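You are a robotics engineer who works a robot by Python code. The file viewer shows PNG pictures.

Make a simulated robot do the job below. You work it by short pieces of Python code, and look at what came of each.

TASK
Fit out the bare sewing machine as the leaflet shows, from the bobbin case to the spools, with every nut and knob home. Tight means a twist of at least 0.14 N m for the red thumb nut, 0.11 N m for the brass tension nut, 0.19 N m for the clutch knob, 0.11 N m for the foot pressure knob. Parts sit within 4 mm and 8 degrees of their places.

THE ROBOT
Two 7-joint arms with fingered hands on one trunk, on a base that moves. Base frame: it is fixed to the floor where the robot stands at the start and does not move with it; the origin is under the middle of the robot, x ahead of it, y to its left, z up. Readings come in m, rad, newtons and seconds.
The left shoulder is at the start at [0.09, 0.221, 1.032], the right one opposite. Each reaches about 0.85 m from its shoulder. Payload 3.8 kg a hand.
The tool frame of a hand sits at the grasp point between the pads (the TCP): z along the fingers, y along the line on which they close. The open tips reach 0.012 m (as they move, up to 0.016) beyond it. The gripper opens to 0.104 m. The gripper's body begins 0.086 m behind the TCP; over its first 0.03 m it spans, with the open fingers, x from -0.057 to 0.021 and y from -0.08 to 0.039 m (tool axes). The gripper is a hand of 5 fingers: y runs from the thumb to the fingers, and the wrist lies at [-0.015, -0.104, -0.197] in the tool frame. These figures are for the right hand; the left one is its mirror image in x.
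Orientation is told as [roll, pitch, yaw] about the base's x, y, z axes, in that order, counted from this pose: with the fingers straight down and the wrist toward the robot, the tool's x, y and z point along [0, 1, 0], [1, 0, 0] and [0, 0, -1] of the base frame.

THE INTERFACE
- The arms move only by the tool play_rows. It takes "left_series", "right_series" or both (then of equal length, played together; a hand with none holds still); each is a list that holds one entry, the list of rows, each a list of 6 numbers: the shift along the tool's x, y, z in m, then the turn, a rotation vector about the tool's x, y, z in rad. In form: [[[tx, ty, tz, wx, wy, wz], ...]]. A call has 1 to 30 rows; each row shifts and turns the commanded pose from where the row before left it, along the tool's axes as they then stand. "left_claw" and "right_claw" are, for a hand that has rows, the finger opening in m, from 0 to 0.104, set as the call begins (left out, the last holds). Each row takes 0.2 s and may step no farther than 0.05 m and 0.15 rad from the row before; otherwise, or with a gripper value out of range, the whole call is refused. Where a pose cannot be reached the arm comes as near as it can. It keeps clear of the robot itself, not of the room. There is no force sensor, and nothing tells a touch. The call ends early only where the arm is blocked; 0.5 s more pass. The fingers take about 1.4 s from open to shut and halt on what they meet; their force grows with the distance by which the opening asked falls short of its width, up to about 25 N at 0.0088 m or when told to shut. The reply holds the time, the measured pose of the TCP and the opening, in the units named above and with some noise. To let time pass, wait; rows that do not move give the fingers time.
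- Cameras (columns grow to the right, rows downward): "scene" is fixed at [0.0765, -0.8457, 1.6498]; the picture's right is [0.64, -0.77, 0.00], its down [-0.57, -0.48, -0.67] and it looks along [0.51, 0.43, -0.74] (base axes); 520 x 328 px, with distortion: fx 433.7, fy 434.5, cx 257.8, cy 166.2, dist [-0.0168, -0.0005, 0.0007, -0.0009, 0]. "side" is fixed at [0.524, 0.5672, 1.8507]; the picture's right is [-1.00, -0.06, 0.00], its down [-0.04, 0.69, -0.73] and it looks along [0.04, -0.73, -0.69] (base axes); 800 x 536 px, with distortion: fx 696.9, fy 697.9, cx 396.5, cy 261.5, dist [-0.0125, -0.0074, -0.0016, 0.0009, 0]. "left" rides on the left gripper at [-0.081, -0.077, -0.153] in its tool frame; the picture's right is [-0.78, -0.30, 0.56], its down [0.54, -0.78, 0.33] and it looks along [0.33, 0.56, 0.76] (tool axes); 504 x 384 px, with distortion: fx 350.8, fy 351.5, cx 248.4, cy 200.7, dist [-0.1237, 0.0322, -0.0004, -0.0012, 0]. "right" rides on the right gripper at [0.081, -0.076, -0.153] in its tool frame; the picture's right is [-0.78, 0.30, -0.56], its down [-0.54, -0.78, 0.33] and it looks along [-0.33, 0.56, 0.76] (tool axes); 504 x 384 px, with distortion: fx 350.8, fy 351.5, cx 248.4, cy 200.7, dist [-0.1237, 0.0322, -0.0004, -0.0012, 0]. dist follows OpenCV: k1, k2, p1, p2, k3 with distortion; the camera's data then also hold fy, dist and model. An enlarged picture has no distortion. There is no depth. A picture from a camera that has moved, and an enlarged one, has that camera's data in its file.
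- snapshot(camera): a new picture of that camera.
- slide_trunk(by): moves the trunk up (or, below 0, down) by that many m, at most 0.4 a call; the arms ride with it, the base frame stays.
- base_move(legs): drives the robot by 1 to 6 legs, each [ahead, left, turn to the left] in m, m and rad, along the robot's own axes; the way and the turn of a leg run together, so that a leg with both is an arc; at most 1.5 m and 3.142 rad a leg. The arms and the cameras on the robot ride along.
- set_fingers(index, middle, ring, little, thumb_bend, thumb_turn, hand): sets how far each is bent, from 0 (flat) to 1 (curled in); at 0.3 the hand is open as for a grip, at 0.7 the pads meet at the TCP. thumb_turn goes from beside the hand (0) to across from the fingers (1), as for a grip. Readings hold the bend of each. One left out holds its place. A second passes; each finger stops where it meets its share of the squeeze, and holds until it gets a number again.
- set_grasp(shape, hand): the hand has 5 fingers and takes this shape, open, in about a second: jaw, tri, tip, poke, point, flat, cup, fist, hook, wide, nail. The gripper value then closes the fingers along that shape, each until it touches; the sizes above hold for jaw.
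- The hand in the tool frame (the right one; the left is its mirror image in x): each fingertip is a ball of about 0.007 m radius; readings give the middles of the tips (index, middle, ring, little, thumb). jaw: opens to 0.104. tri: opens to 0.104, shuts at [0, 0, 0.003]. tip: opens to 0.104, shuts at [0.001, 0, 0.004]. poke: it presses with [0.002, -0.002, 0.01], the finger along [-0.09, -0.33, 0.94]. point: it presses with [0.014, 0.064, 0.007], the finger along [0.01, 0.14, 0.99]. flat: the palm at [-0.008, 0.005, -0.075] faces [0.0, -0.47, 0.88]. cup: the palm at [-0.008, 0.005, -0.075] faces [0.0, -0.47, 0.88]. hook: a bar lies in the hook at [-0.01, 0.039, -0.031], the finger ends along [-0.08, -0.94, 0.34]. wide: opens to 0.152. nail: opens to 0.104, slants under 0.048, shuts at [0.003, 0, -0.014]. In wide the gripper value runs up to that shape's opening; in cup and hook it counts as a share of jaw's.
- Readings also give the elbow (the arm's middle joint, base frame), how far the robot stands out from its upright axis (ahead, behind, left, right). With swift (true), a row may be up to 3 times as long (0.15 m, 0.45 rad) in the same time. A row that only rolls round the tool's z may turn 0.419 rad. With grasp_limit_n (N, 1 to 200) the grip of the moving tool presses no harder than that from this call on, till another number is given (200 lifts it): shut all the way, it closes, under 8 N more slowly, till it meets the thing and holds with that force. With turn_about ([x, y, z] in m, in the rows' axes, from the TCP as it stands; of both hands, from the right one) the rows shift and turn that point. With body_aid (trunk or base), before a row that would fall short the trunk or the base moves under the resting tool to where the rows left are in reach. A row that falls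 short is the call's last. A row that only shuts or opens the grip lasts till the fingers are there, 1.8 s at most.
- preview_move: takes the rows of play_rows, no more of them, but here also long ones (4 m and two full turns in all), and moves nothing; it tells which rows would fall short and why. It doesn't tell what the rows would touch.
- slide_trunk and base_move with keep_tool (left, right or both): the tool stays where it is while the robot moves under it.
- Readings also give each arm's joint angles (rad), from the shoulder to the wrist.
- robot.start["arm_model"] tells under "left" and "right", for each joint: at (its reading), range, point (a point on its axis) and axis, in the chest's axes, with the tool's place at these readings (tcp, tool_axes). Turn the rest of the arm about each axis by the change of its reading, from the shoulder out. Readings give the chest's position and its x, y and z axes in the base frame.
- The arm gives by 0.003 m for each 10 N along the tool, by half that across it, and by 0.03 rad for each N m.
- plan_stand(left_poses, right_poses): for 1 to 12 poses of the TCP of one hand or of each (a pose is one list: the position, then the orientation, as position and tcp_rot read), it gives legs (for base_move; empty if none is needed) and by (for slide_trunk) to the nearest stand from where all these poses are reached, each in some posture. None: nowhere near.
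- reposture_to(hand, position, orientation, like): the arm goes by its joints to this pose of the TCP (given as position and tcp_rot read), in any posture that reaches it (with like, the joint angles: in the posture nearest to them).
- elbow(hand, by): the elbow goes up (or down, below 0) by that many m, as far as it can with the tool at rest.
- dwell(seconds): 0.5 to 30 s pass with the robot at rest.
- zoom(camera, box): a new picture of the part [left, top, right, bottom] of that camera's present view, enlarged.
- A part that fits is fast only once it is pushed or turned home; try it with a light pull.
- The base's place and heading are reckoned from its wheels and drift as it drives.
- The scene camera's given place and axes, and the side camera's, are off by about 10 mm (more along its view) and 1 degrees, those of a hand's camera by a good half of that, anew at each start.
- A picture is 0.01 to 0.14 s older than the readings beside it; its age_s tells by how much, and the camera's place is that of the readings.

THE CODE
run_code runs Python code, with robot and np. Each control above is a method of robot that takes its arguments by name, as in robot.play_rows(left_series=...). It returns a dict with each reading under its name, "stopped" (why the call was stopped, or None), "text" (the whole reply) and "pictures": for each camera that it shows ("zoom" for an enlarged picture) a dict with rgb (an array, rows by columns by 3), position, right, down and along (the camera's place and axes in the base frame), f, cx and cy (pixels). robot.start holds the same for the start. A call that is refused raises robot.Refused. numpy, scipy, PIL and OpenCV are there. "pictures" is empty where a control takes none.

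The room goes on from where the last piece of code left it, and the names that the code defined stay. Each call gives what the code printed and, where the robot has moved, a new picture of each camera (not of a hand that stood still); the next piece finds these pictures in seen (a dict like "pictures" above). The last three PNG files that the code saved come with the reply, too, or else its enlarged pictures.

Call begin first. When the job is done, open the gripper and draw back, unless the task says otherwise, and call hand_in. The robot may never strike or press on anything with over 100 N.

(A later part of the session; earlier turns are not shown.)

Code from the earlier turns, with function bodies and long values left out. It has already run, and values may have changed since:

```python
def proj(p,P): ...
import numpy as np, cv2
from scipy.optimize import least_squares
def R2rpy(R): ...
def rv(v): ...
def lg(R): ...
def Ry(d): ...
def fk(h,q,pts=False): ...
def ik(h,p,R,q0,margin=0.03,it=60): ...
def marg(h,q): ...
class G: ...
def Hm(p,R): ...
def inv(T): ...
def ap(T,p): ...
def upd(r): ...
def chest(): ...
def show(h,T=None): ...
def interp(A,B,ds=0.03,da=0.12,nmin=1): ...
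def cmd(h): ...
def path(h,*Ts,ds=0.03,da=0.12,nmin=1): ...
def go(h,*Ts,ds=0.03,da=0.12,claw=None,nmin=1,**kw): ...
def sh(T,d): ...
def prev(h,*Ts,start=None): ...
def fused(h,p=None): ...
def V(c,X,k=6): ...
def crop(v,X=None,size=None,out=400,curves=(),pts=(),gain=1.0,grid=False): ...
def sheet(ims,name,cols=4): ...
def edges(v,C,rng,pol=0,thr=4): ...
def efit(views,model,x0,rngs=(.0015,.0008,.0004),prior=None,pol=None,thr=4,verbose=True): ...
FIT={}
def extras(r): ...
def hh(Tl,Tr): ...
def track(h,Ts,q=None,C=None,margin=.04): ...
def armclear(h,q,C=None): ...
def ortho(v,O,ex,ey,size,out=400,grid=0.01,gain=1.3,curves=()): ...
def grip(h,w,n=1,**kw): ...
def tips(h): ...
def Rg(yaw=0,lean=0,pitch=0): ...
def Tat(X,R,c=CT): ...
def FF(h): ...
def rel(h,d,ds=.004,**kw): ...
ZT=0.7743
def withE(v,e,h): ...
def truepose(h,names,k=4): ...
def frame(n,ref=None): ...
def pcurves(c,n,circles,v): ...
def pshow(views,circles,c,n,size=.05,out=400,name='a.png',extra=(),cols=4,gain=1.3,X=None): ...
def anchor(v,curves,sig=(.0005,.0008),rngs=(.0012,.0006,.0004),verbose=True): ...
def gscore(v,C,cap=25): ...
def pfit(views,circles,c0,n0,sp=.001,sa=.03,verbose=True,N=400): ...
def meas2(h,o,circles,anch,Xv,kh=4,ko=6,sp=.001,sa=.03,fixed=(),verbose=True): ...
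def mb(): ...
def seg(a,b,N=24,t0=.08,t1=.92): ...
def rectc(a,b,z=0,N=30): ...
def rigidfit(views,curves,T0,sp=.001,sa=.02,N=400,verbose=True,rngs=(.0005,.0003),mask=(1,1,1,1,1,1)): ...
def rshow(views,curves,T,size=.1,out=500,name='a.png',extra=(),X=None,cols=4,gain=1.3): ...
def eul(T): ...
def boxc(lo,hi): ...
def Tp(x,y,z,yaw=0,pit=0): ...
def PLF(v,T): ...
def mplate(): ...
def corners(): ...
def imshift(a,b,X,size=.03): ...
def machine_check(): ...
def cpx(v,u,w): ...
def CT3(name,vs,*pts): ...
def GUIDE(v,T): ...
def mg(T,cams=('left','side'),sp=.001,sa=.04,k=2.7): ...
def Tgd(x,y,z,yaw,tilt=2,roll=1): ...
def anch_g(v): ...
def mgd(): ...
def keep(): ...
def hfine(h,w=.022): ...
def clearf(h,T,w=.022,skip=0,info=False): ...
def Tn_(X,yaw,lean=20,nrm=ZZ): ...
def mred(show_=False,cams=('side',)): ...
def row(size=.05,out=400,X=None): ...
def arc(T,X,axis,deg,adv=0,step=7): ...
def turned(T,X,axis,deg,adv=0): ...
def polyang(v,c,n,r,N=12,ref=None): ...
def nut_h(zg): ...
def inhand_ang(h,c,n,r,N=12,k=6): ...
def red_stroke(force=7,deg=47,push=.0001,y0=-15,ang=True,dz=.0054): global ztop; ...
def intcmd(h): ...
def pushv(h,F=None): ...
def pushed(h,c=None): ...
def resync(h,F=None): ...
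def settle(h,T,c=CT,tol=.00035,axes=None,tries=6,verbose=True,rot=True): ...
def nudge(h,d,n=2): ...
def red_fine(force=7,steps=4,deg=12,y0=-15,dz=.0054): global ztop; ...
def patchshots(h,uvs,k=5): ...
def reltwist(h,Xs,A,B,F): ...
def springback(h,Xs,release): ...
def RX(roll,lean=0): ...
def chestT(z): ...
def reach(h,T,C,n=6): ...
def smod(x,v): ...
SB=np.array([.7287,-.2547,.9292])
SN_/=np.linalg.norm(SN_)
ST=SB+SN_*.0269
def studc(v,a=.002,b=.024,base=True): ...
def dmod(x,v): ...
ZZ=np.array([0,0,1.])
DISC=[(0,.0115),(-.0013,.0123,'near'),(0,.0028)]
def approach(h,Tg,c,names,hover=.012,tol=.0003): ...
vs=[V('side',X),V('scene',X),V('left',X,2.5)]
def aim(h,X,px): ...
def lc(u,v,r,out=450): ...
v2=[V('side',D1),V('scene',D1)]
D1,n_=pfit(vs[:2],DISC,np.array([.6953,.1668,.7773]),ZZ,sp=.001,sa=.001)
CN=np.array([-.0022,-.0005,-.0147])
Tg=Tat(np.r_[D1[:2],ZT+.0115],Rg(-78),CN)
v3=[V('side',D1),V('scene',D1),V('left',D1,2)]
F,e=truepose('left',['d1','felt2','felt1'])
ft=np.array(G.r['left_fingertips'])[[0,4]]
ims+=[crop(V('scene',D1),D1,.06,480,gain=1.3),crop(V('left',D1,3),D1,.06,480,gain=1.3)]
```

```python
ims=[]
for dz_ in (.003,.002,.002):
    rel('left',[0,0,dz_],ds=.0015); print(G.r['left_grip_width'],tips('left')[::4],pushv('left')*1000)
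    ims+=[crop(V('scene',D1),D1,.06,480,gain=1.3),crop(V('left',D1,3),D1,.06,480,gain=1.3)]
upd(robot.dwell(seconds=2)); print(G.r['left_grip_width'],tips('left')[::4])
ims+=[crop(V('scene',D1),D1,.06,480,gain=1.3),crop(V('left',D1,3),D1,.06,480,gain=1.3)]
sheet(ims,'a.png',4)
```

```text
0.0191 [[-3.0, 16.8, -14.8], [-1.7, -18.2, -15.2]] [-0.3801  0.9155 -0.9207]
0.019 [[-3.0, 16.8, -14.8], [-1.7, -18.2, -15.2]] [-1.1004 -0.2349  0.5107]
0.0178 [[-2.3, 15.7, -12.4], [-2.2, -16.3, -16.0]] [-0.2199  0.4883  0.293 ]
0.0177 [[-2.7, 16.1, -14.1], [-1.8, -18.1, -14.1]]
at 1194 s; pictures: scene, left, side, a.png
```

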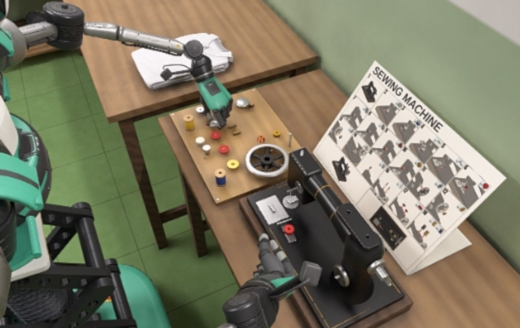

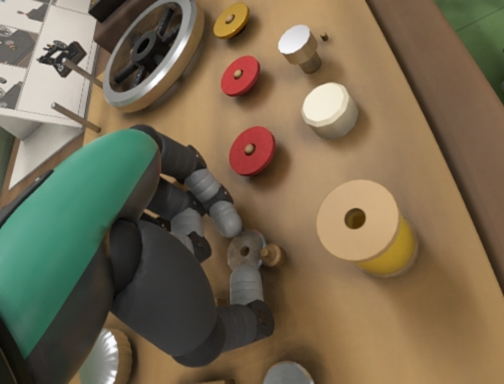

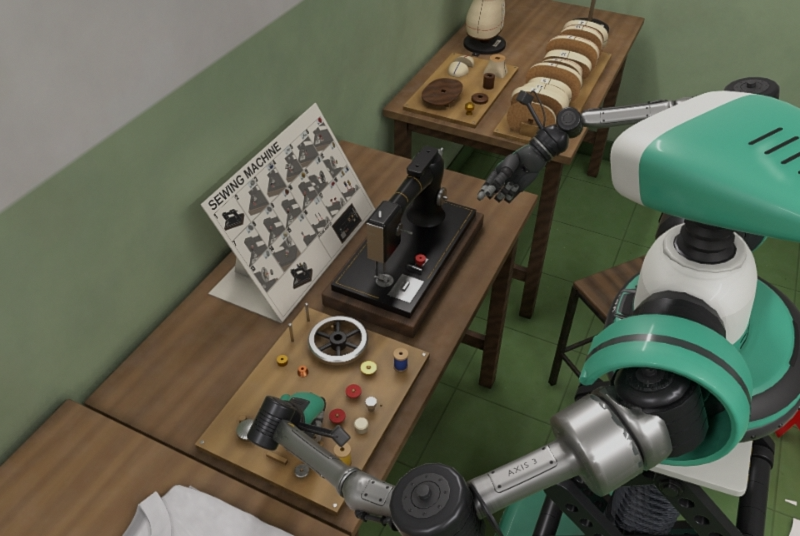

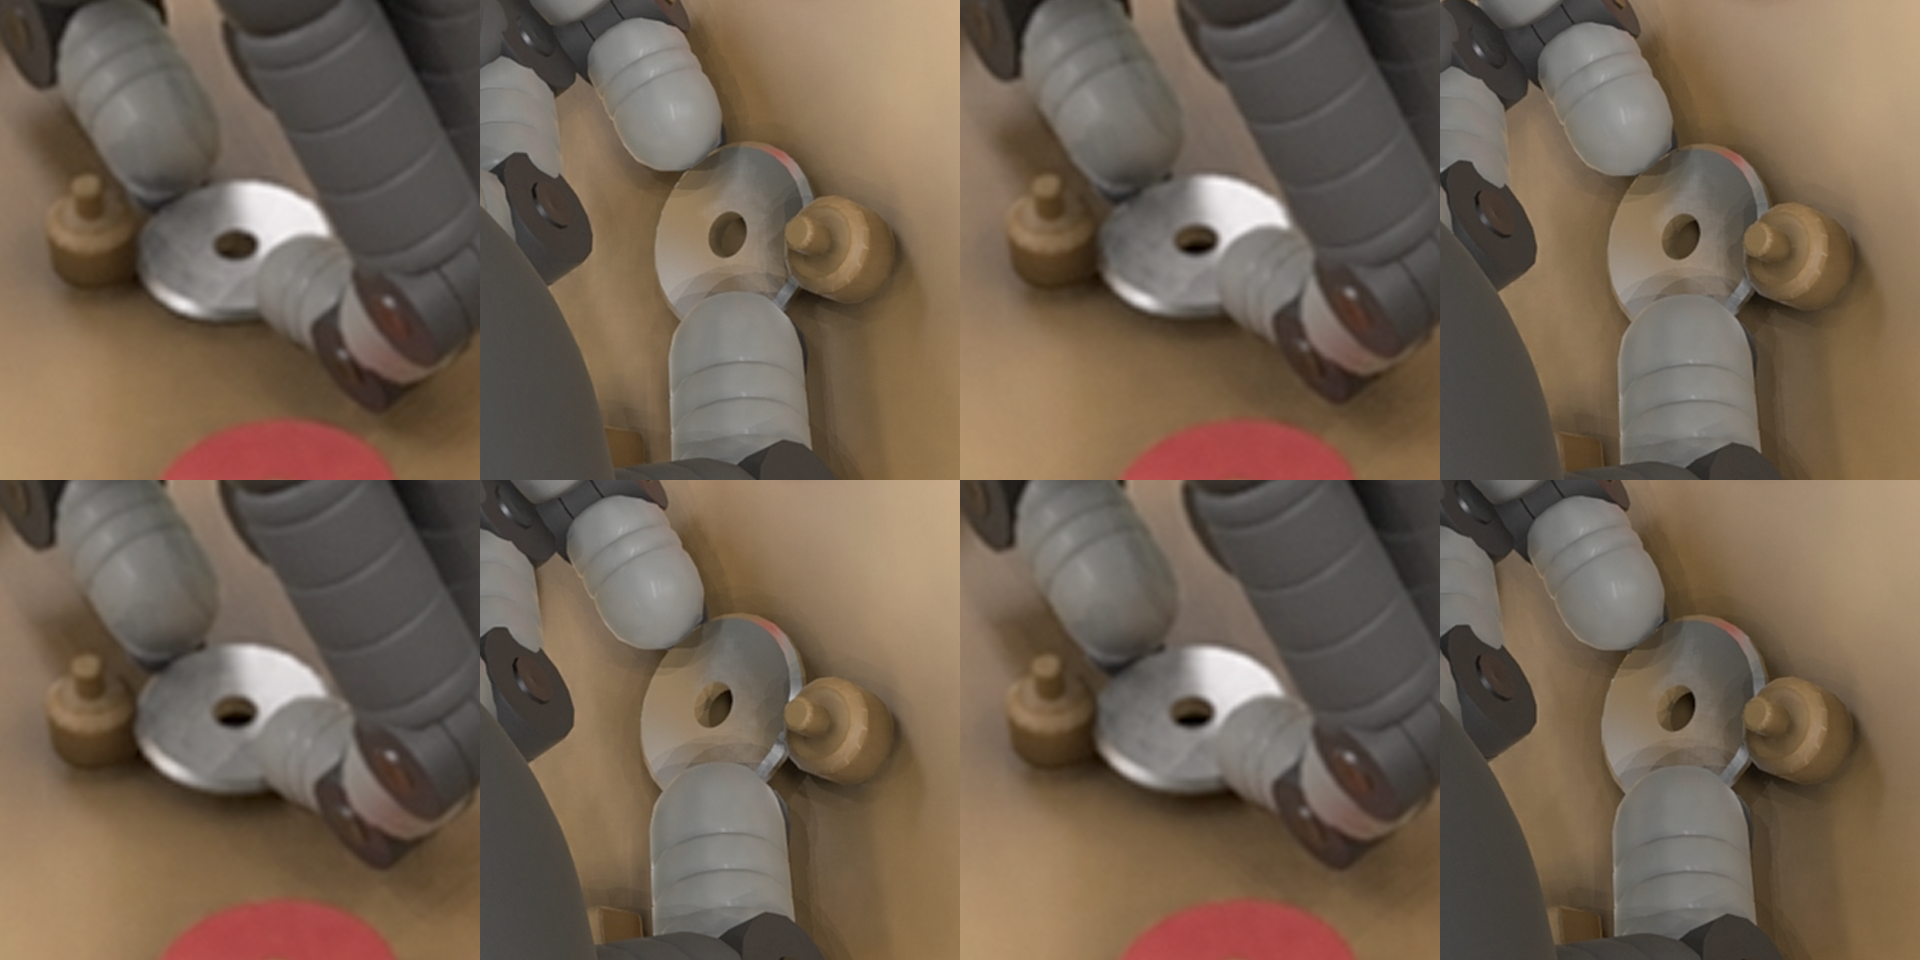

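```python
resync('left')
G.ch=np.array([-.0022,-.0005,-.0095]); G.nh=np.array([0,0,-1.])
def mh(fixed=('scene',),o=None,sp=.0008,sa=.04,circles=None,h='left'):
    X=ap(FF(h),G.ch); return meas2(h,o,circles or DISC,None,X,kh=5,sp=sp,sa=sa,fixed=fixed)
cc,nn=mh(); ims=row(.04,450,cc); print(cc)
v0=G.last[0][0]
upd(robot.dwell(seconds=10)); cc,nn=mh(); print(G.r['left_grip_width'],cc)
rel('left',[.004,0,.003],ds=.005); rel('left',[0,-.004,0],ds=.005); rel('left',[0,.004,0],ds=.005)
upd(robot.dwell(seconds=5)); cc,nn=mh(); print(G.r['left_grip_width'],cc)
sheet(ims+row(.04,450,cc),'a.png',4)
```

```text
inhand [-4. -1. -9.] n [-0.0159 -0.0433  0.9989]
[0.6942 0.1661 0.7795]
  inhand [-4.2 -0.3 -9.6] n [ 0.0064 -0.0705  0.9975]
0.0181 [0.6941 0.1654 0.7801]
  inhand [-3.7 -0.  -9. ] n [-0.0067 -0.0732  0.9973]
0.0181 [0.6979 0.1656 0.7826]
at 1210 s; pictures: scene, left, side, a.png
```

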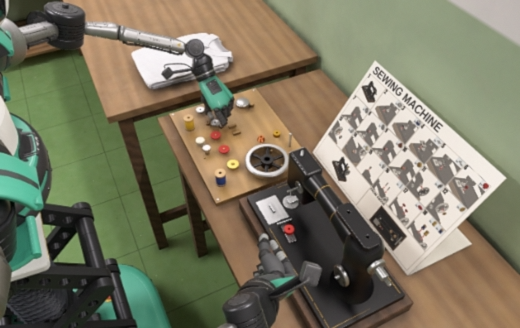

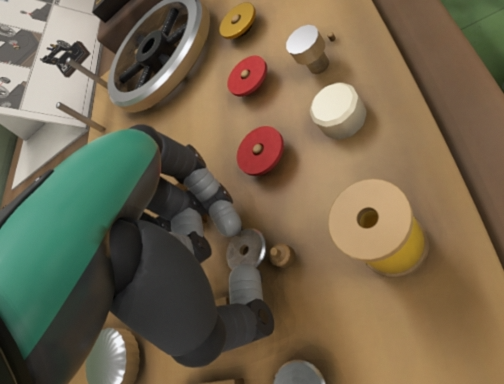

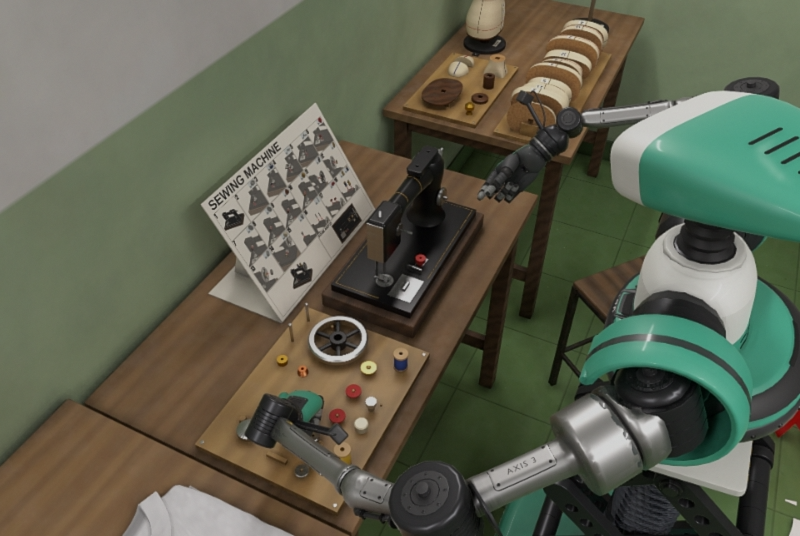

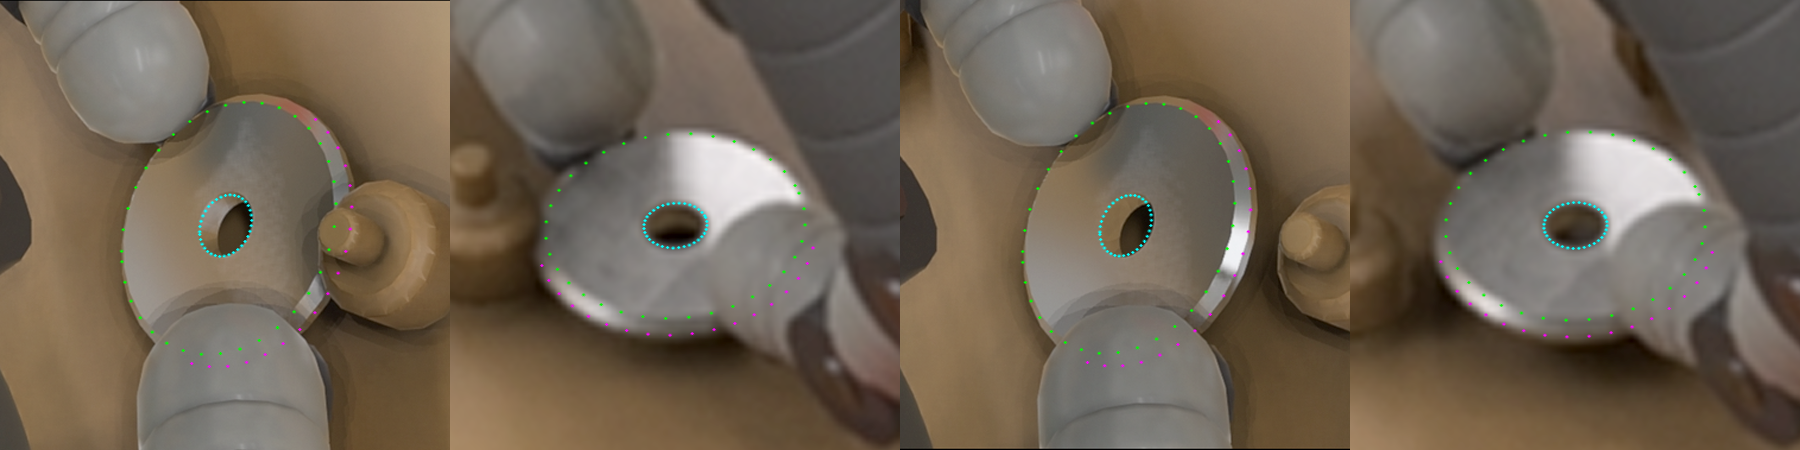

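```python
src='''
def Tpart(X,n,Rn):
    a=Rn@G.nh; n=np.array(n,float); w=np.cross(a,n); s=np.linalg.norm(w)
    R=(rv(w/s*np.arctan2(s,a@n)) if s>1e-9 else np.eye(3))@Rn
    return Hm(np.array(X)-R@G.ch,R)
def checkpath(h,Ts,w=.022,skip=0):
    pp=path(h,*Ts,ds=.03,da=.12); qs=track(h,pp)
    if qs is None: print('no track'); return False
    o='left' if h=='right' else 'right'
    print('marg',round(min(marg(h,q) for q in qs),2),'clear',min(clearf(h,T,w,skip,True) for T in pp[1:]),'arm',round(min(armclear(h,q) for q in qs),3),'hh',round(min(hh(T,cmd(o)) if h=='left' else hh(cmd(o),T) for T in pp),3),np.round(qs[-1],2))
    return True
'''
open('lib25.py','w').write(src); exec(src)
rel('left',[0,0,.03],ds=.008)
T1=sh(cmd('left'),[0,0,.04])
T2=Tpart([.70,.0,.90],Ry(-45)@ZZ,Ry(-45)@Rg(-85))
T3_=Tpart([.675,-.12,.929],SN_,RX(90))
T4=Tpart(ST+SN_*.028,SN_,RX(90))
checkpath('left',[T1,T2,T3_,T4]); print(prev('left',*path('left',T1,T2,T3_,T4,ds=.04,da=.15))[:300])
```

```text
marg 0.04 clear (0.0087, [0, 18, 4]) arm 0.125 hh 0.056 [ 0.1  -0.36 -0.58  1.64 -2.82  0.33  0.97]
every row is in reach
left fingertips at the last pose, as now bent (base frame): [[0.514, -0.504, 0.932], [0.487, -0.469, 0.945], [0.482, -0.463, 0.961], [0.478, -0.46, 0.972], [0.528, -0.474, 0.932]]
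at 1211 s; pictures: scene, left, side
```

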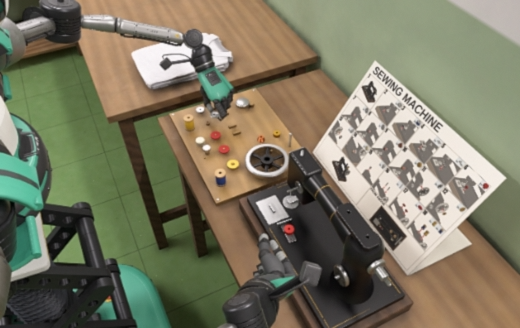

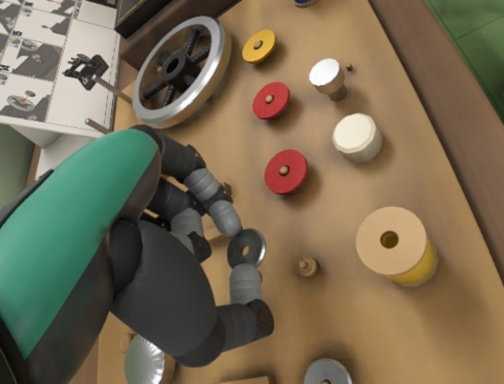

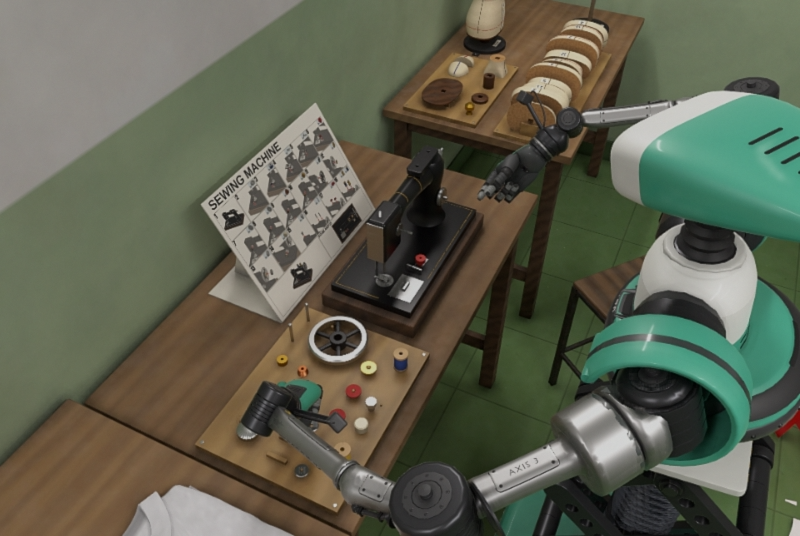

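```python
src='''
def qof(h,T,q0,C=None):
    D=inv(chest() if C is None else C)@T; q,e=ik(h,D[:3,3],D[:3,:3],q0,.05,100); return q if e<1e-3 else None
def jpath(h,A,B,qa,qb,ds=.025,da=.1):
    n=max(4,int(np.ceil(np.abs(qb-qa).max()/.09)),int(np.ceil(np.linalg.norm(A[:3,3]-B[:3,3])/ds))); C=chest()
    Fq=lambda q:C@Hm(*fk(h,q)); ea=lg(A[:3,:3]@Fq(qa)[:3,:3].T); eb=lg(B[:3,:3]@Fq(qb)[:3,:3].T)
    out=[];qs=[];q=qa.copy();L=A
    for k in range(1,n+1):
        t=k/n; q=qa+(qb-qa)*t; T=Fq(q)
        T=Hm(A[:3,3]*(1-t)+B[:3,3]*t,rv(ea*(1-t)+eb*t)@T[:3,:3]); out+=interp(L,T,ds,da); L=T
    return out
def bestq(h,T,n=14,C=None):
    C=chest() if C is None else C
    qs=reach(h,T,C,n); qs.sort(key=lambda q:-marg(h,q)); return qs
'''
open('lib26.py','w').write(src); exec(src)
go('left',T1,ds=.012)
qa=np.array(G.r['left_joint angles']); print(qa)
for q in bestq('left',T3_): print(np.round(q,2),round(marg('left',q),2))
qb=qof('left',T3_,np.array([1.49,.3,-2.03,1.59,-.52,-1.05,.53])); print(qb)
pp=jpath('left',cmd('left'),T3_,qa,qb); print(len(pp))
qs=track('left',pp)
for T,q in list(zip(pp,qs))[::3]: print(np.round(T[:3,3],3),np.round(T[:3,2],2),np.round(q,2),clearf('left',T,info=True))
```

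```text
[ 1.374  0.918 -1.456  1.309 -1.122  1.068  1.958]
[ 1.45  0.58 -1.98  1.95 -0.78 -0.85  0.56] 0.57
[ 0.97  0.65 -1.47  1.95 -0.78 -0.59  0.17] 0.57
[ 0.65  0.57 -1.13  1.95 -0.64 -0.43 -0.21] 0.57
[ 0.29  0.33 -0.73  1.95  0.02 -0.3  -1.22] 0.57
[ 0.23  0.25 -0.66  1.95  0.22 -0.31 -1.5 ] 0.57
[ 0.36  0.39 -0.81  1.95 -0.18 -0.31 -0.94] 0.57
[ 0.4   0.43 -0.85  1.95 -0.28 -0.32 -0.8 ] 0.57
[ 0.32  0.35 -0.76  1.95 -0.05 -0.3  -1.12] 0.57
[ 0.63  0.56 -1.11  1.95 -0.62 -0.42 -0.24] 0.57
[ 0.26  0.29 -0.7   1.95  0.11 -0.31 -1.35] 0.57
[ 0.71  0.59 -1.19  1.95 -0.68 -0.46 -0.13] 0.57
[ 0.47  0.48 -0.93  1.95  2.72  0.34  2.55] 0.14
[-0.07 -0.36 -0.26  1.95  0.8  -0.67 -2.69] 0.04
[ 1.5735  0.5306 -2.1105  1.947  -0.7628 -0.9201  0.6532]
23
[0.702 0.153 0.847] [ 0.09 -0.02 -1.  ] [ 1.35  0.95 -1.44  1.39 -1.13  1.    1.91] (0.0475, [0, -18, 4])
[0.699 0.116 0.859] [ 0.32 -0.1  -0.94] [ 1.28  1.03 -1.4   1.59 -1.14  0.79  1.76] (0.0578, [0, -18, 4])
[0.697 0.079 0.871] [ 0.52 -0.17 -0.83] [ 1.2   1.07 -1.36  1.74 -1.16  0.58  1.6 ] (0.069, [0, -18, 4])
[0.694 0.041 0.882] [ 0.69 -0.23 -0.69] [ 1.12  1.07 -1.34  1.85 -1.2   0.37  1.45] (0.0782, [0, 18, 4])
[0.692 0.004 0.894] [ 0.81 -0.25 -0.53] [ 1.11  1.04 -1.41  1.92 -1.37  0.14  1.45] (0.0836, [0, -18, 4])
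[ 0.69  -0.033  0.905] [ 0.9  -0.24 -0.36] [ 0.73  0.89 -1.04  1.97 -2.24  0.17  1.97] (0.0872, [-83, -80, -162])
[ 0.687 -0.071  0.917] [ 0.96 -0.18 -0.21] [ 0.46  0.65 -0.81  1.98 -2.62  0.25  1.95] (0.0733, [-83, -80, -162])
[ 0.685 -0.108  0.929] [ 0.99 -0.1  -0.06] [ 0.27  0.34 -0.67  1.96 -2.82  0.31  1.68] (0.0651, [-83, -80, -162])
at 1213 s; pictures: scene, left, side
```

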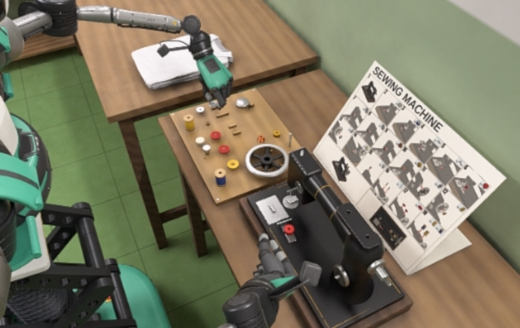

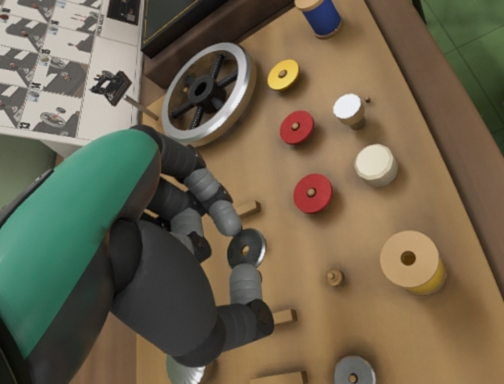

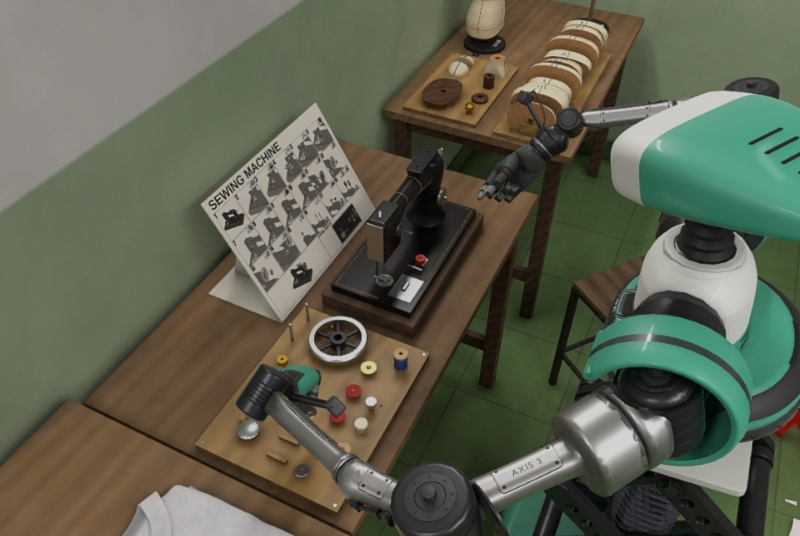

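```python
src='''
def jcheck(h,qb,w=.022,n=12,verbose=True):
    qa=np.array(G.r[h+'_joint angles']); C=chest(); o='left' if h=='right' else 'right'; cs=[]
    for t in np.linspace(0,1,n):
        q=qa+(qb-qa)*t; T=C@Hm(*fk(h,q)); c2=hh(T,cmd(o)) if h=='left' else hh(cmd(o),T)
        cs.append((clearf(h,T,w),armclear(h,q),c2))
        if verbose: print(np.round(T[:3,3],3),np.round(T[:3,2],2),np.round(cs[-1],3))
    return np.min(cs,0)
def repost(h,T,q,minclear=.03,w=.022):
    qb=qof(h,T,q); c=jcheck(h,qb,w,verbose=False); print('repost clear',np.round(c,3),np.round(qb,2))
    if c.min()<minclear: raise RuntimeError('clear')
    B=inv(G.W)@T
    r=upd(robot.reposture_to(hand=h,position=[float(a) for a in B[:3,3]],orientation=[float(a) for a in R2rpy(B[:3,:3])],like=[float(a) for a in qb]))
    print(r['stopped'],extras(r)); upd(robot.dwell(seconds=.5)); resync(h); print(show(h))
'''
open('lib27.py','w').write(src); exec(src)
Tm=Tpart([.68,-.03,.91],SN_,RX(90))
qb=qof('left',Tm,np.array([1.2,.8,-1.7,2.0,-1.0,-.7,.6])); print(qb)
print(jcheck('left',qb))
```

```text
[ 1.1905  0.8958 -1.7428  1.9887 -1.0939 -0.601   0.6586]
[0.702 0.166 0.845] [ 0.01  0.   -1.  ] [0.045 0.188 0.486]
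[0.715 0.14  0.835] [ 0.16 -0.02 -0.99] [0.039 0.167 0.465]
[0.725 0.114 0.83 ] [ 0.31 -0.05 -0.95] [0.041 0.148 0.443]
[0.732 0.088 0.828] [ 0.45 -0.09 -0.89] [0.041 0.132 0.421]
[0.736 0.063 0.83 ] [ 0.57 -0.12 -0.81] [0.036 0.118 0.399]
[0.738 0.04  0.836] [ 0.68 -0.15 -0.71] [0.03  0.107 0.376]
[0.736 0.019 0.844] [ 0.78 -0.18 -0.6 ] [0.038 0.097 0.353]
[0.731 0.001 0.855] [ 0.85 -0.18 -0.48] [0.046 0.092 0.331]
[ 0.724 -0.013  0.868] [ 0.91 -0.18 -0.36] [0.044 0.093 0.312]
[ 0.714 -0.023  0.883] [ 0.96 -0.16 -0.24] [0.047 0.1   0.295]
[ 0.703 -0.029  0.898] [ 0.98 -0.12 -0.13] [0.044 0.11  0.283]
[ 0.689 -0.031  0.914] [ 1.   -0.07 -0.02] [0.044 0.12  0.275]
[0.0298 0.0917 0.2752]
at 1213 s; pictures: none, as the robot has not moved
```

```python
rel('left',[0,0,.012],ds=.012)
repost('left',Tm,qb)
cc,nn=mh(fixed=('scene','side')); sheet(row(.05,450,cc),'a.png',4); print(cc,G.r['left_grip_width'])
```

```text
repost clear [0.036 0.095 0.275] [ 1.19  0.9  -1.74  1.99 -1.09 -0.6   0.66]
None {}
left p=[ 0.689  -0.03    0.9136] rpy=[ 88.8  -0.2 -93.8] w=0.0172 q=[ 1.12  0.9  -1.67  1.99 -1.1  -0.57  0.63]
  inhand [-4.4 -1.3 -8.5] n [-0.9961  0.0851 -0.0242]
[ 0.6801 -0.0294  0.9086] 0.0172
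at 1217 s; pictures: scene, left, side, a.png
```

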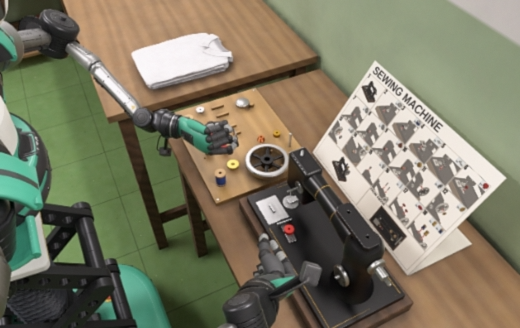

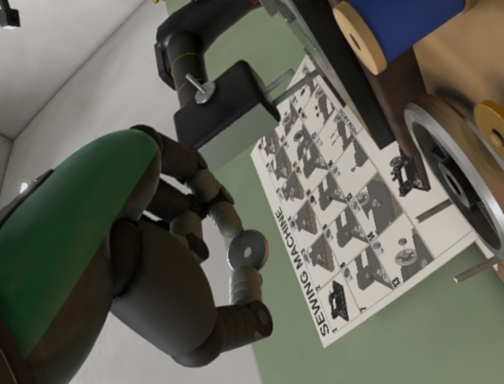

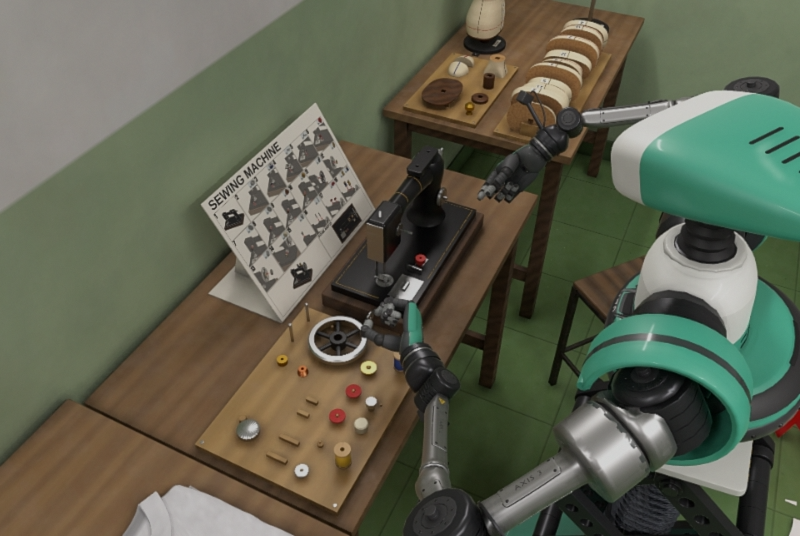

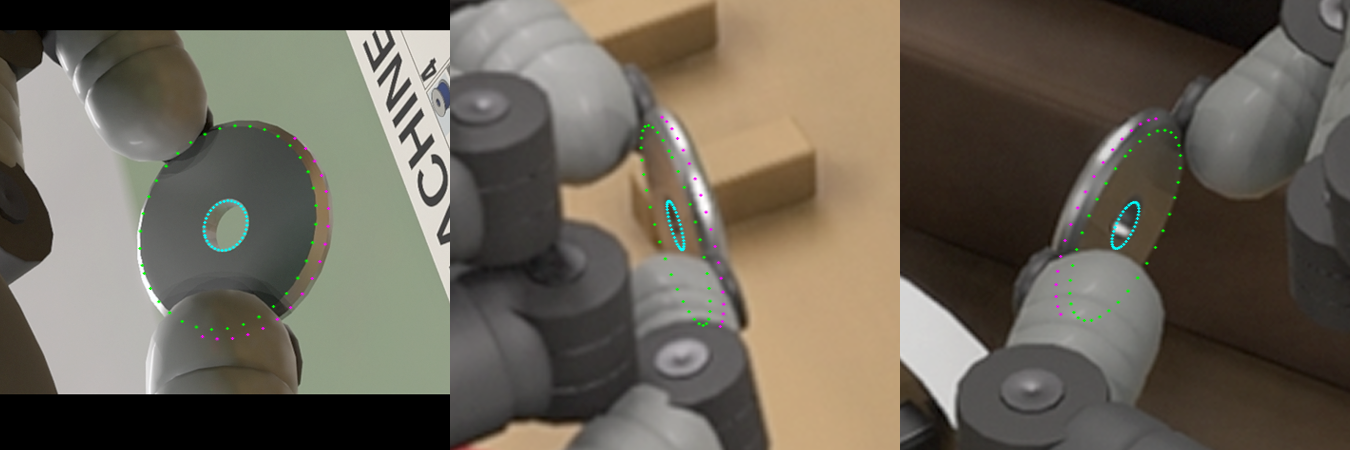

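```python
T3_=Tpart([.672,-.15,.929],SN_,RX(90)); T4=Tpart(ST+SN_*.028,SN_,RX(90)); T5=Tpart(ST+SN_*.012,SN_,RX(90))
if checkpath('left',[T3_,T4,T5]):
    go('left',T3_,T4,ds=.025); go('left',T5,ds=.008)
src='''
def mstud(circles,anch=None,cams=('side','scene'),sp=.0008,sa=.04,h='left',verbose=True,kh=3.5):
    o='left' if h=='right' else 'right'
    X=ap(FF(h),G.ch)+[.008,0,0]; anch=anch or studc
    vs=[V(h,X,kh),V(o,X,6)]
    vs=[anchor(v,anch(v),sig=(.001,.001),rngs=(.002,.001,.0005),verbose=verbose) for v in vs]+[V(c,X) for c in cams]
    F=vs[0]['F']; c,n=pfit(vs,circles,ap(F,G.ch),F[:3,:3]@G.nh,sp,sa,verbose=verbose)
    G.last=(vs,circles,c,n); G.ch=ap(inv(F),c); G.nh=F[:3,:3].T@n
    print('  rel',np.round((c-ST)*1000,2),'n',np.round(n,3),'inhand',np.round(G.ch*1000,1),G.r[h+'_grip_width'])
    return c,n
def rows2(size=.06,out=480,anch=None,d=[.008,0,0]):
    vs_,cs,c,n=G.last; anch=anch or studc
    return [crop(v,c+d,size,out,pcurves(c,n,cs,v)+anch(v),gain=1.4) for v in vs_]
'''
open('lib28.py','w').write(src); exec(src)
cc,nn=mstud(DISC); sheet(rows2(),'a.png',4)
```

```text
marg 0.52 clear (0.0053, [0, -18, 4]) arm 0.126 hh 0.055 [ 1.17  0.14 -1.66  1.58 -0.59 -0.87  0.19]
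  loc [0.08 0.52 0.16] [ 0. -0. -0.] [(42, 64)]
  loc [-4.37 -7.21  5.  ] [ 0. -0. -0.] [(81, 145)]
  fit [ 0.6896 -0.2547  0.9281 -0.0001  0.0002] [(94, 140, 0.09), (84, 115, 0.07), (78, 134, 0.11), (31, 161, 0.34)]
  rel [-12.16   0.08  -1.13] n [-1.    -0.011 -0.01 ] inhand [-4.9 -1.4 -9. ] 0.0172
at 1220 s; pictures: scene, left, side, a.png
```

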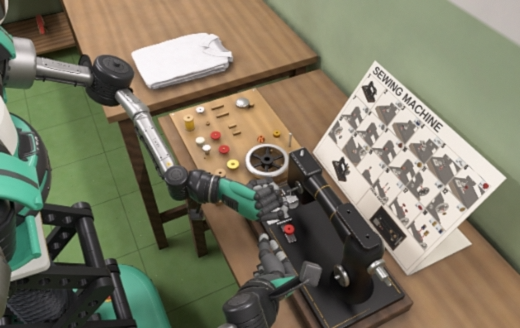

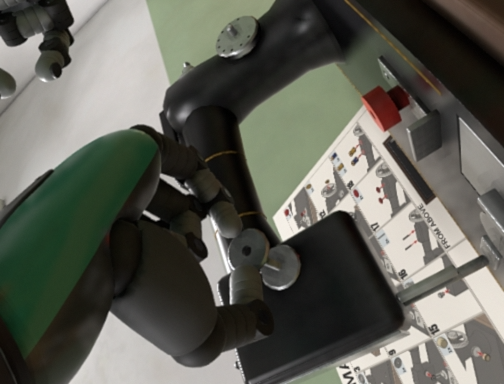

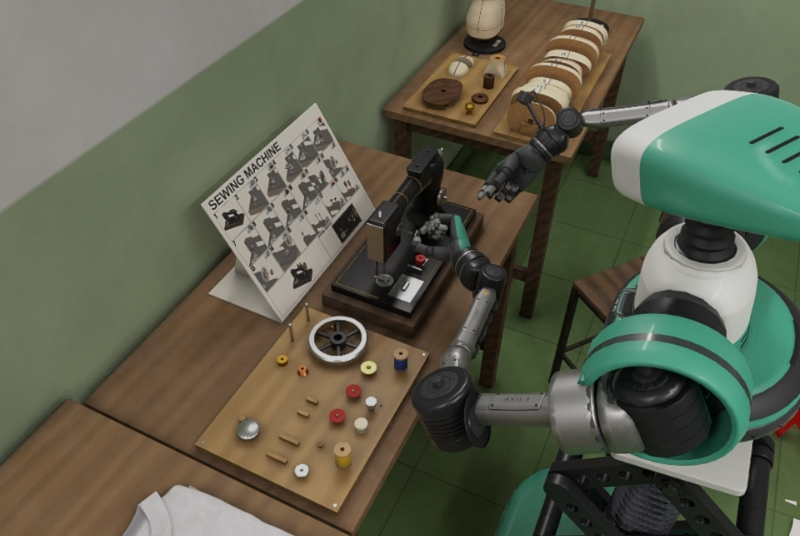

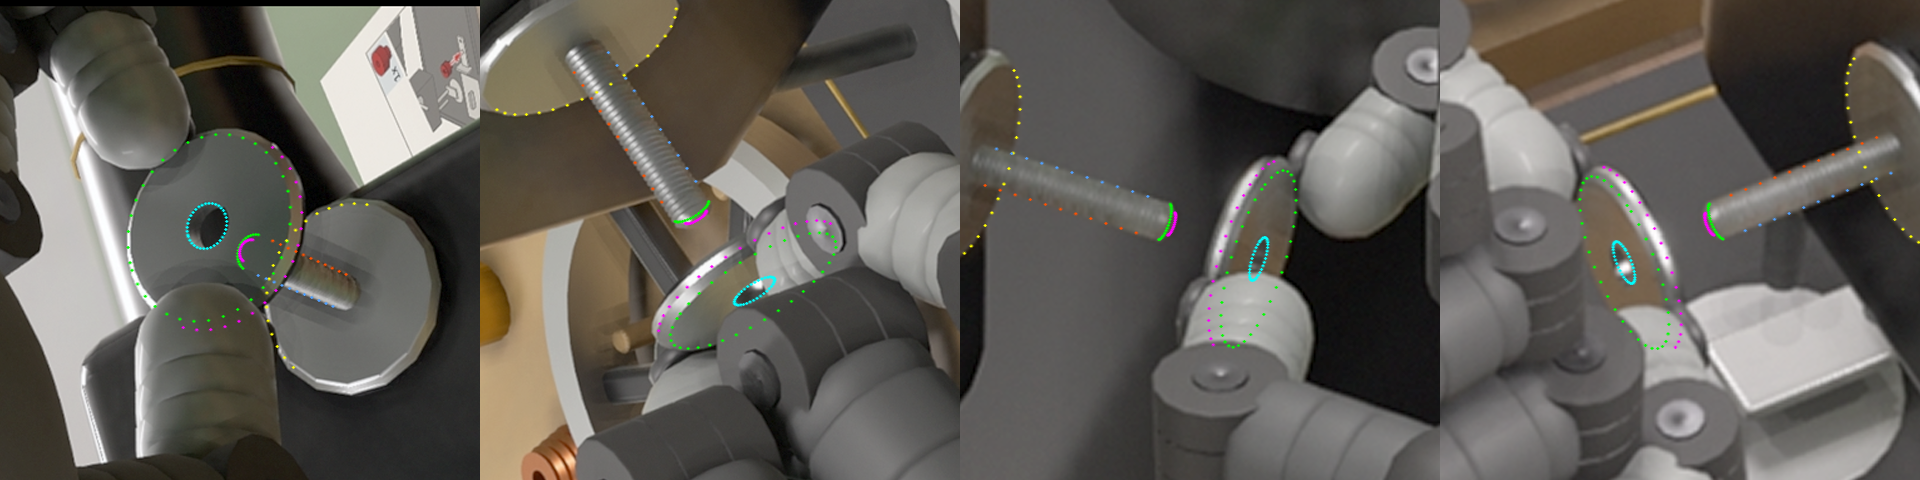

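```python
src='''
def anchor2(v,curves,rngs=(.0018,.001,.0005),sig=.0012,verbose=False):
    h=v['cam']
    if h in G.FC: return v
    X=np.vstack(curves).mean(0); B=frame(X-v['position'])[:,:2]
    mk=lambda e:withE(v,np.r_[B@e,0,0,0],h)
    g=np.arange(-2.4,2.41,.3)*sig*.8; best=max(((sum(gscore(mk(np.array([a,b])),C) for C in curves)*np.exp(-.02*(a*a+b*b)/sig**2),a,b) for a in g for b in g)) if '_g' in v or gscore(v,curves[0]) is not None else None
    e=np.array(best[1:])
    for rng in (.0005,.0003):
        E=[edges(mk(e),C,rng) for C in curves]
        def res(e): return np.concatenate([(np.sum((proj(mk(e),C)-p)*n,1)*sc)[ok] for C,(p,n,ok,sc) in zip(curves,E)]+[e/sig*.1])
        e=least_squares(res,e,loss='cauchy',f_scale=.1,x_scale=1e-3).x
    if verbose: r=res(e); print('  anch',h,np.round(B@e*1000,2),int((abs(r)<.15).sum()),len(r))
    return mk(e)
def studa(v,xc=None):
    if v['cam']=='left': return pcurves(SB,SN_,[(-.0015,.0139,'near'),(.001,.0024,'side',.009)],v)
    return studc(v)
def mstud(circles,anch=None,cams=('side','scene'),sp=.0006,sa=.025,h='left',verbose=False,kh=3.5,dX=[.008,0,0],ref=None):
    o='left' if h=='right' else 'right'
    X=ap(FF(h),G.ch)+dX; anch=anch or studa
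    vs=[V(h,X,kh),V(o,X,6)]
    vs=[anchor2(v,anch(v),verbose=verbose) for v in vs]+[V(c,X) for c in cams]
    F=vs[0]['F']; c,n=pfit(vs,circles,ap(F,G.ch),F[:3,:3]@G.nh,sp,sa,verbose=verbose)
    G.last=(vs,circles,c,n); G.ch=ap(inv(F),c); G.nh=F[:3,:3].T@n; G.anch=anch
    print('  rel',np.round((c-(ST if ref is None else ref))*1000,2),'n',np.round(n,3),'inhand',np.round(G.ch*1000,1),G.r[h+'_grip_width'])
    return c,n
def rows2(size=.06,out=480,d=[.008,0,0]):
    vs_,cs,c,n=G.last
    return [crop(v,c+d,size,out,pcurves(c,n,cs,v)+G.anch(v),gain=1.4) for v in vs_]
'''
open('lib29.py','w').write(src); exec(src)
cc,nn=mstud(DISC,verbose=True); ims=rows2()
rel('left',ST+SN_*.0055-cc,ds=.004)
cc,nn=mstud(DISC,verbose=True); sheet(ims+rows2(.04),'a.png',4)
```

```text
anch left [0.22 0.64 0.09] 71 80
  anch right [-0.38 -0.06 -0.35] 104 129
  fit [ 0.6898 -0.2548  0.9279  0.0004  0.0002] [(88, 142, 0.12), (72, 115, 0.1), (50, 146, 0.24), (38, 147, 0.38)]
  rel [-12.03   0.05  -1.32] n [-0.999  0.022  0.048] inhand [-5.  -1.2 -9. ] 0.0172
  anch left [0.2  0.79 0.34] 75 82
  anch right [-0.33 -0.09 -0.36] 96 116
  fit [ 0.6964 -0.2561  0.9302  0.0002  0.0005] [(88, 135, 0.08), (69, 110, 0.13), (56, 150, 0.26), (50, 145, 0.26)]
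  rel [-5.42 -1.32  0.98] n [-0.999 -0.008  0.045] inhand [-4.6  0.3 -8.4] 0.0172
at 1221 s; pictures: scene, left, side, a.png
```

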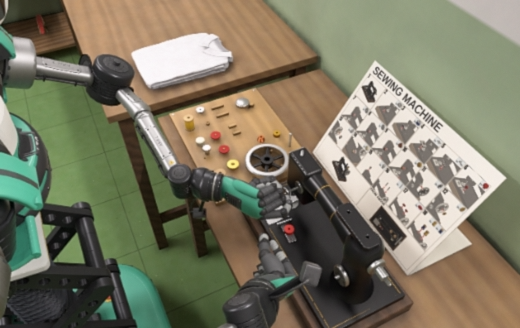

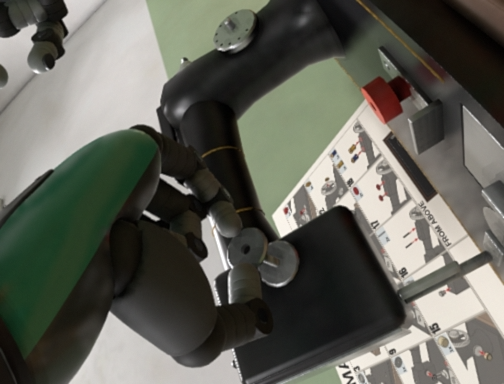

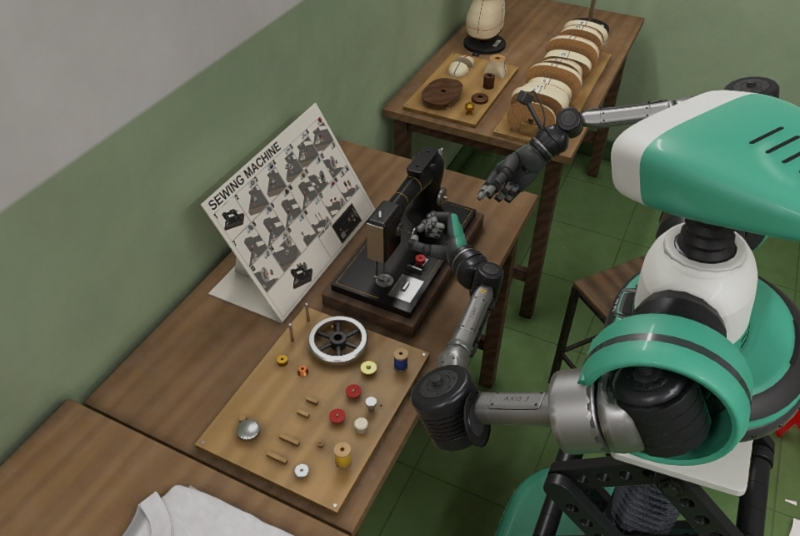

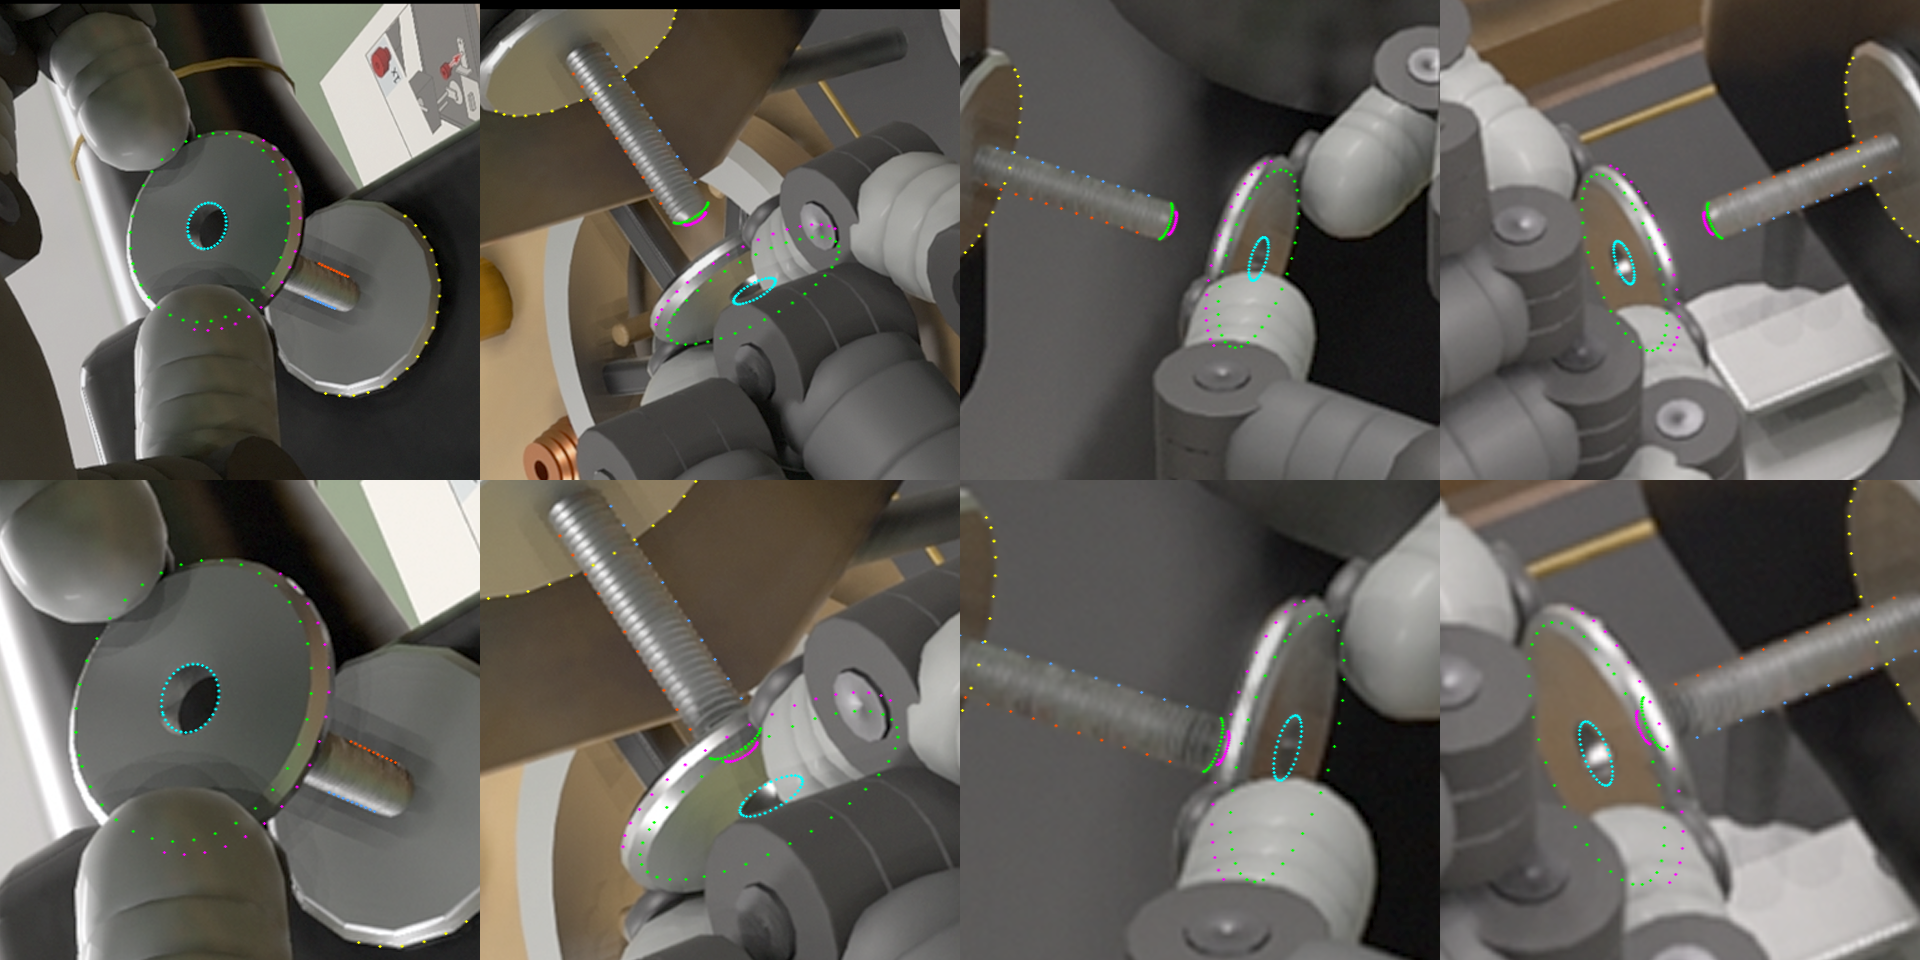

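```python
src='''
def fingersph(h,F=None):
    F=fused(h) if F is None else F; ft=np.array(G.r[h+'_fingertips']); S=[]; nail=G.r[h+'_shape']=='nail'
    for t,sg in ((ft[0],1),(ft[4],-1)):
        d=np.array([0,sg*.95,-.3]) if nail else np.array([0,sg*.55,-.83])
        for s in np.arange(0,.03,.005): S.append(np.r_[ap(F,t+d*s),.0078+s*.07])
        if nail: S.append(np.r_[ap(F,t+[0,-sg*.001,.0068]),.0045])
    H_=hfine(h)[26:]
    return np.vstack([S,np.c_[ap(F,H_[:,:3]),H_[:,3]]])
def vis(v,C,S):
    o=v['position']; D=C-o; L=np.linalg.norm(D,axis=1); D/=L[:,None]; E=S[:,:3]-o
    t=D@E.T; d2=(E*E).sum(1)[None]-t*t
    return ~((d2<S[:,3][None]**2)&(t<L[:,None]+.002)).any(1)
def runs(m,nmin=4):
    out=[];i=0
    while i<len(m):
        if m[i]:
            j=i
            while j<len(m) and m[j]: j+=1
            if j-i>=nmin: out.append((i,j))
            i=j
        else: i+=1
    return out
def mfit(views,model,x0,prior,S=None,rngs=(.0005,.0003),N=0,verbose=False):
    x0=np.array(x0,float); RU={id(v):[runs(vis(v,C,S)) if S is not None else [(0,len(C))] for C in model(x0,v)] for v in views}
    views=[v for v in views if any(RU[id(v)])]
    m2=lambda x,v:[C[i:j] for C,rr in zip(model(x,v),RU[id(v)]) for i,j in rr]
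    if N:
        rs=np.random.RandomState(0); sg=np.array(prior)
        f=lambda x:sum(gscore(v,C) for v in views for C in m2(x,v))
        X=x0+rs.randn(N,len(x0))*sg; X[0]=x0; Sc=np.array([f(x) for x in X])
        for sc in (.45,.25,.12):
            i=np.argsort(-Sc)[:6]; Y=np.repeat(X[i],15,0)+rs.randn(90,len(x0))*sg*sc
            X=np.vstack([X[i],Y]); Sc=np.r_[Sc[i],[f(x) for x in Y]]
        x0=X[np.argmax(Sc)]
    x=efit(views,m2,x0,rngs,prior=prior,verbose=verbose); G.m=(views,m2,x); return x
def mshow(X,size=.04,out=480,extra=None,gain=1.4):
    views,m2,x=G.m; ims=[]
    for v in views:
        cs=m2(x,v)+(extra(v) if extra else []); ims.append(crop(v,X,size,out,[np.repeat(np.vstack(cs),2,0)],gain=gain))
    return ims
'''
open('lib30.py','w').write(src); exec(src)
vs4=G.last[0]; S=fingersph('left',vs4[0]['F'])
def nv(x,n0=SN_): n=frame(n0)@np.r_[x[3]*50,x[4]*50,1]; return n/np.linalg.norm(n)
def dm(x,v): return pcurves(x[:3],nv(x),[(0,x[5]),(-x[7],x[6],'near'),(0,x[8])],v)
x=mfit(vs4,dm,np.r_[cc,0,0,.0115,.0124,.002,.0028],[.0007]*3+[.0006]*2+[.0001,.0002,.0004,.0001],S,N=400,verbose=True)
print(np.round((x[:3]-ST)*1000,2),nv(x),x[5:]*1000, ap(inv(vs4[0]['F']),x[:3])*1000)
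sheet(mshow(x[:3],.032,900),'a.png',2)
```

```text
fit [ 0.6962 -0.2562  0.9305 -0.0003 -0.0014  0.0114  0.0122  0.0022  0.0028] [(73, 83, 0.04), (72, 101, 0.06), (82, 125, 0.08)]
[-5.63 -1.39  1.26] [-0.9973 -0.0717 -0.0155] [11.3597 12.2207  2.2213  2.8103] [-4.3152  0.351  -8.6211]
at 1221 s; pictures: a.png
```

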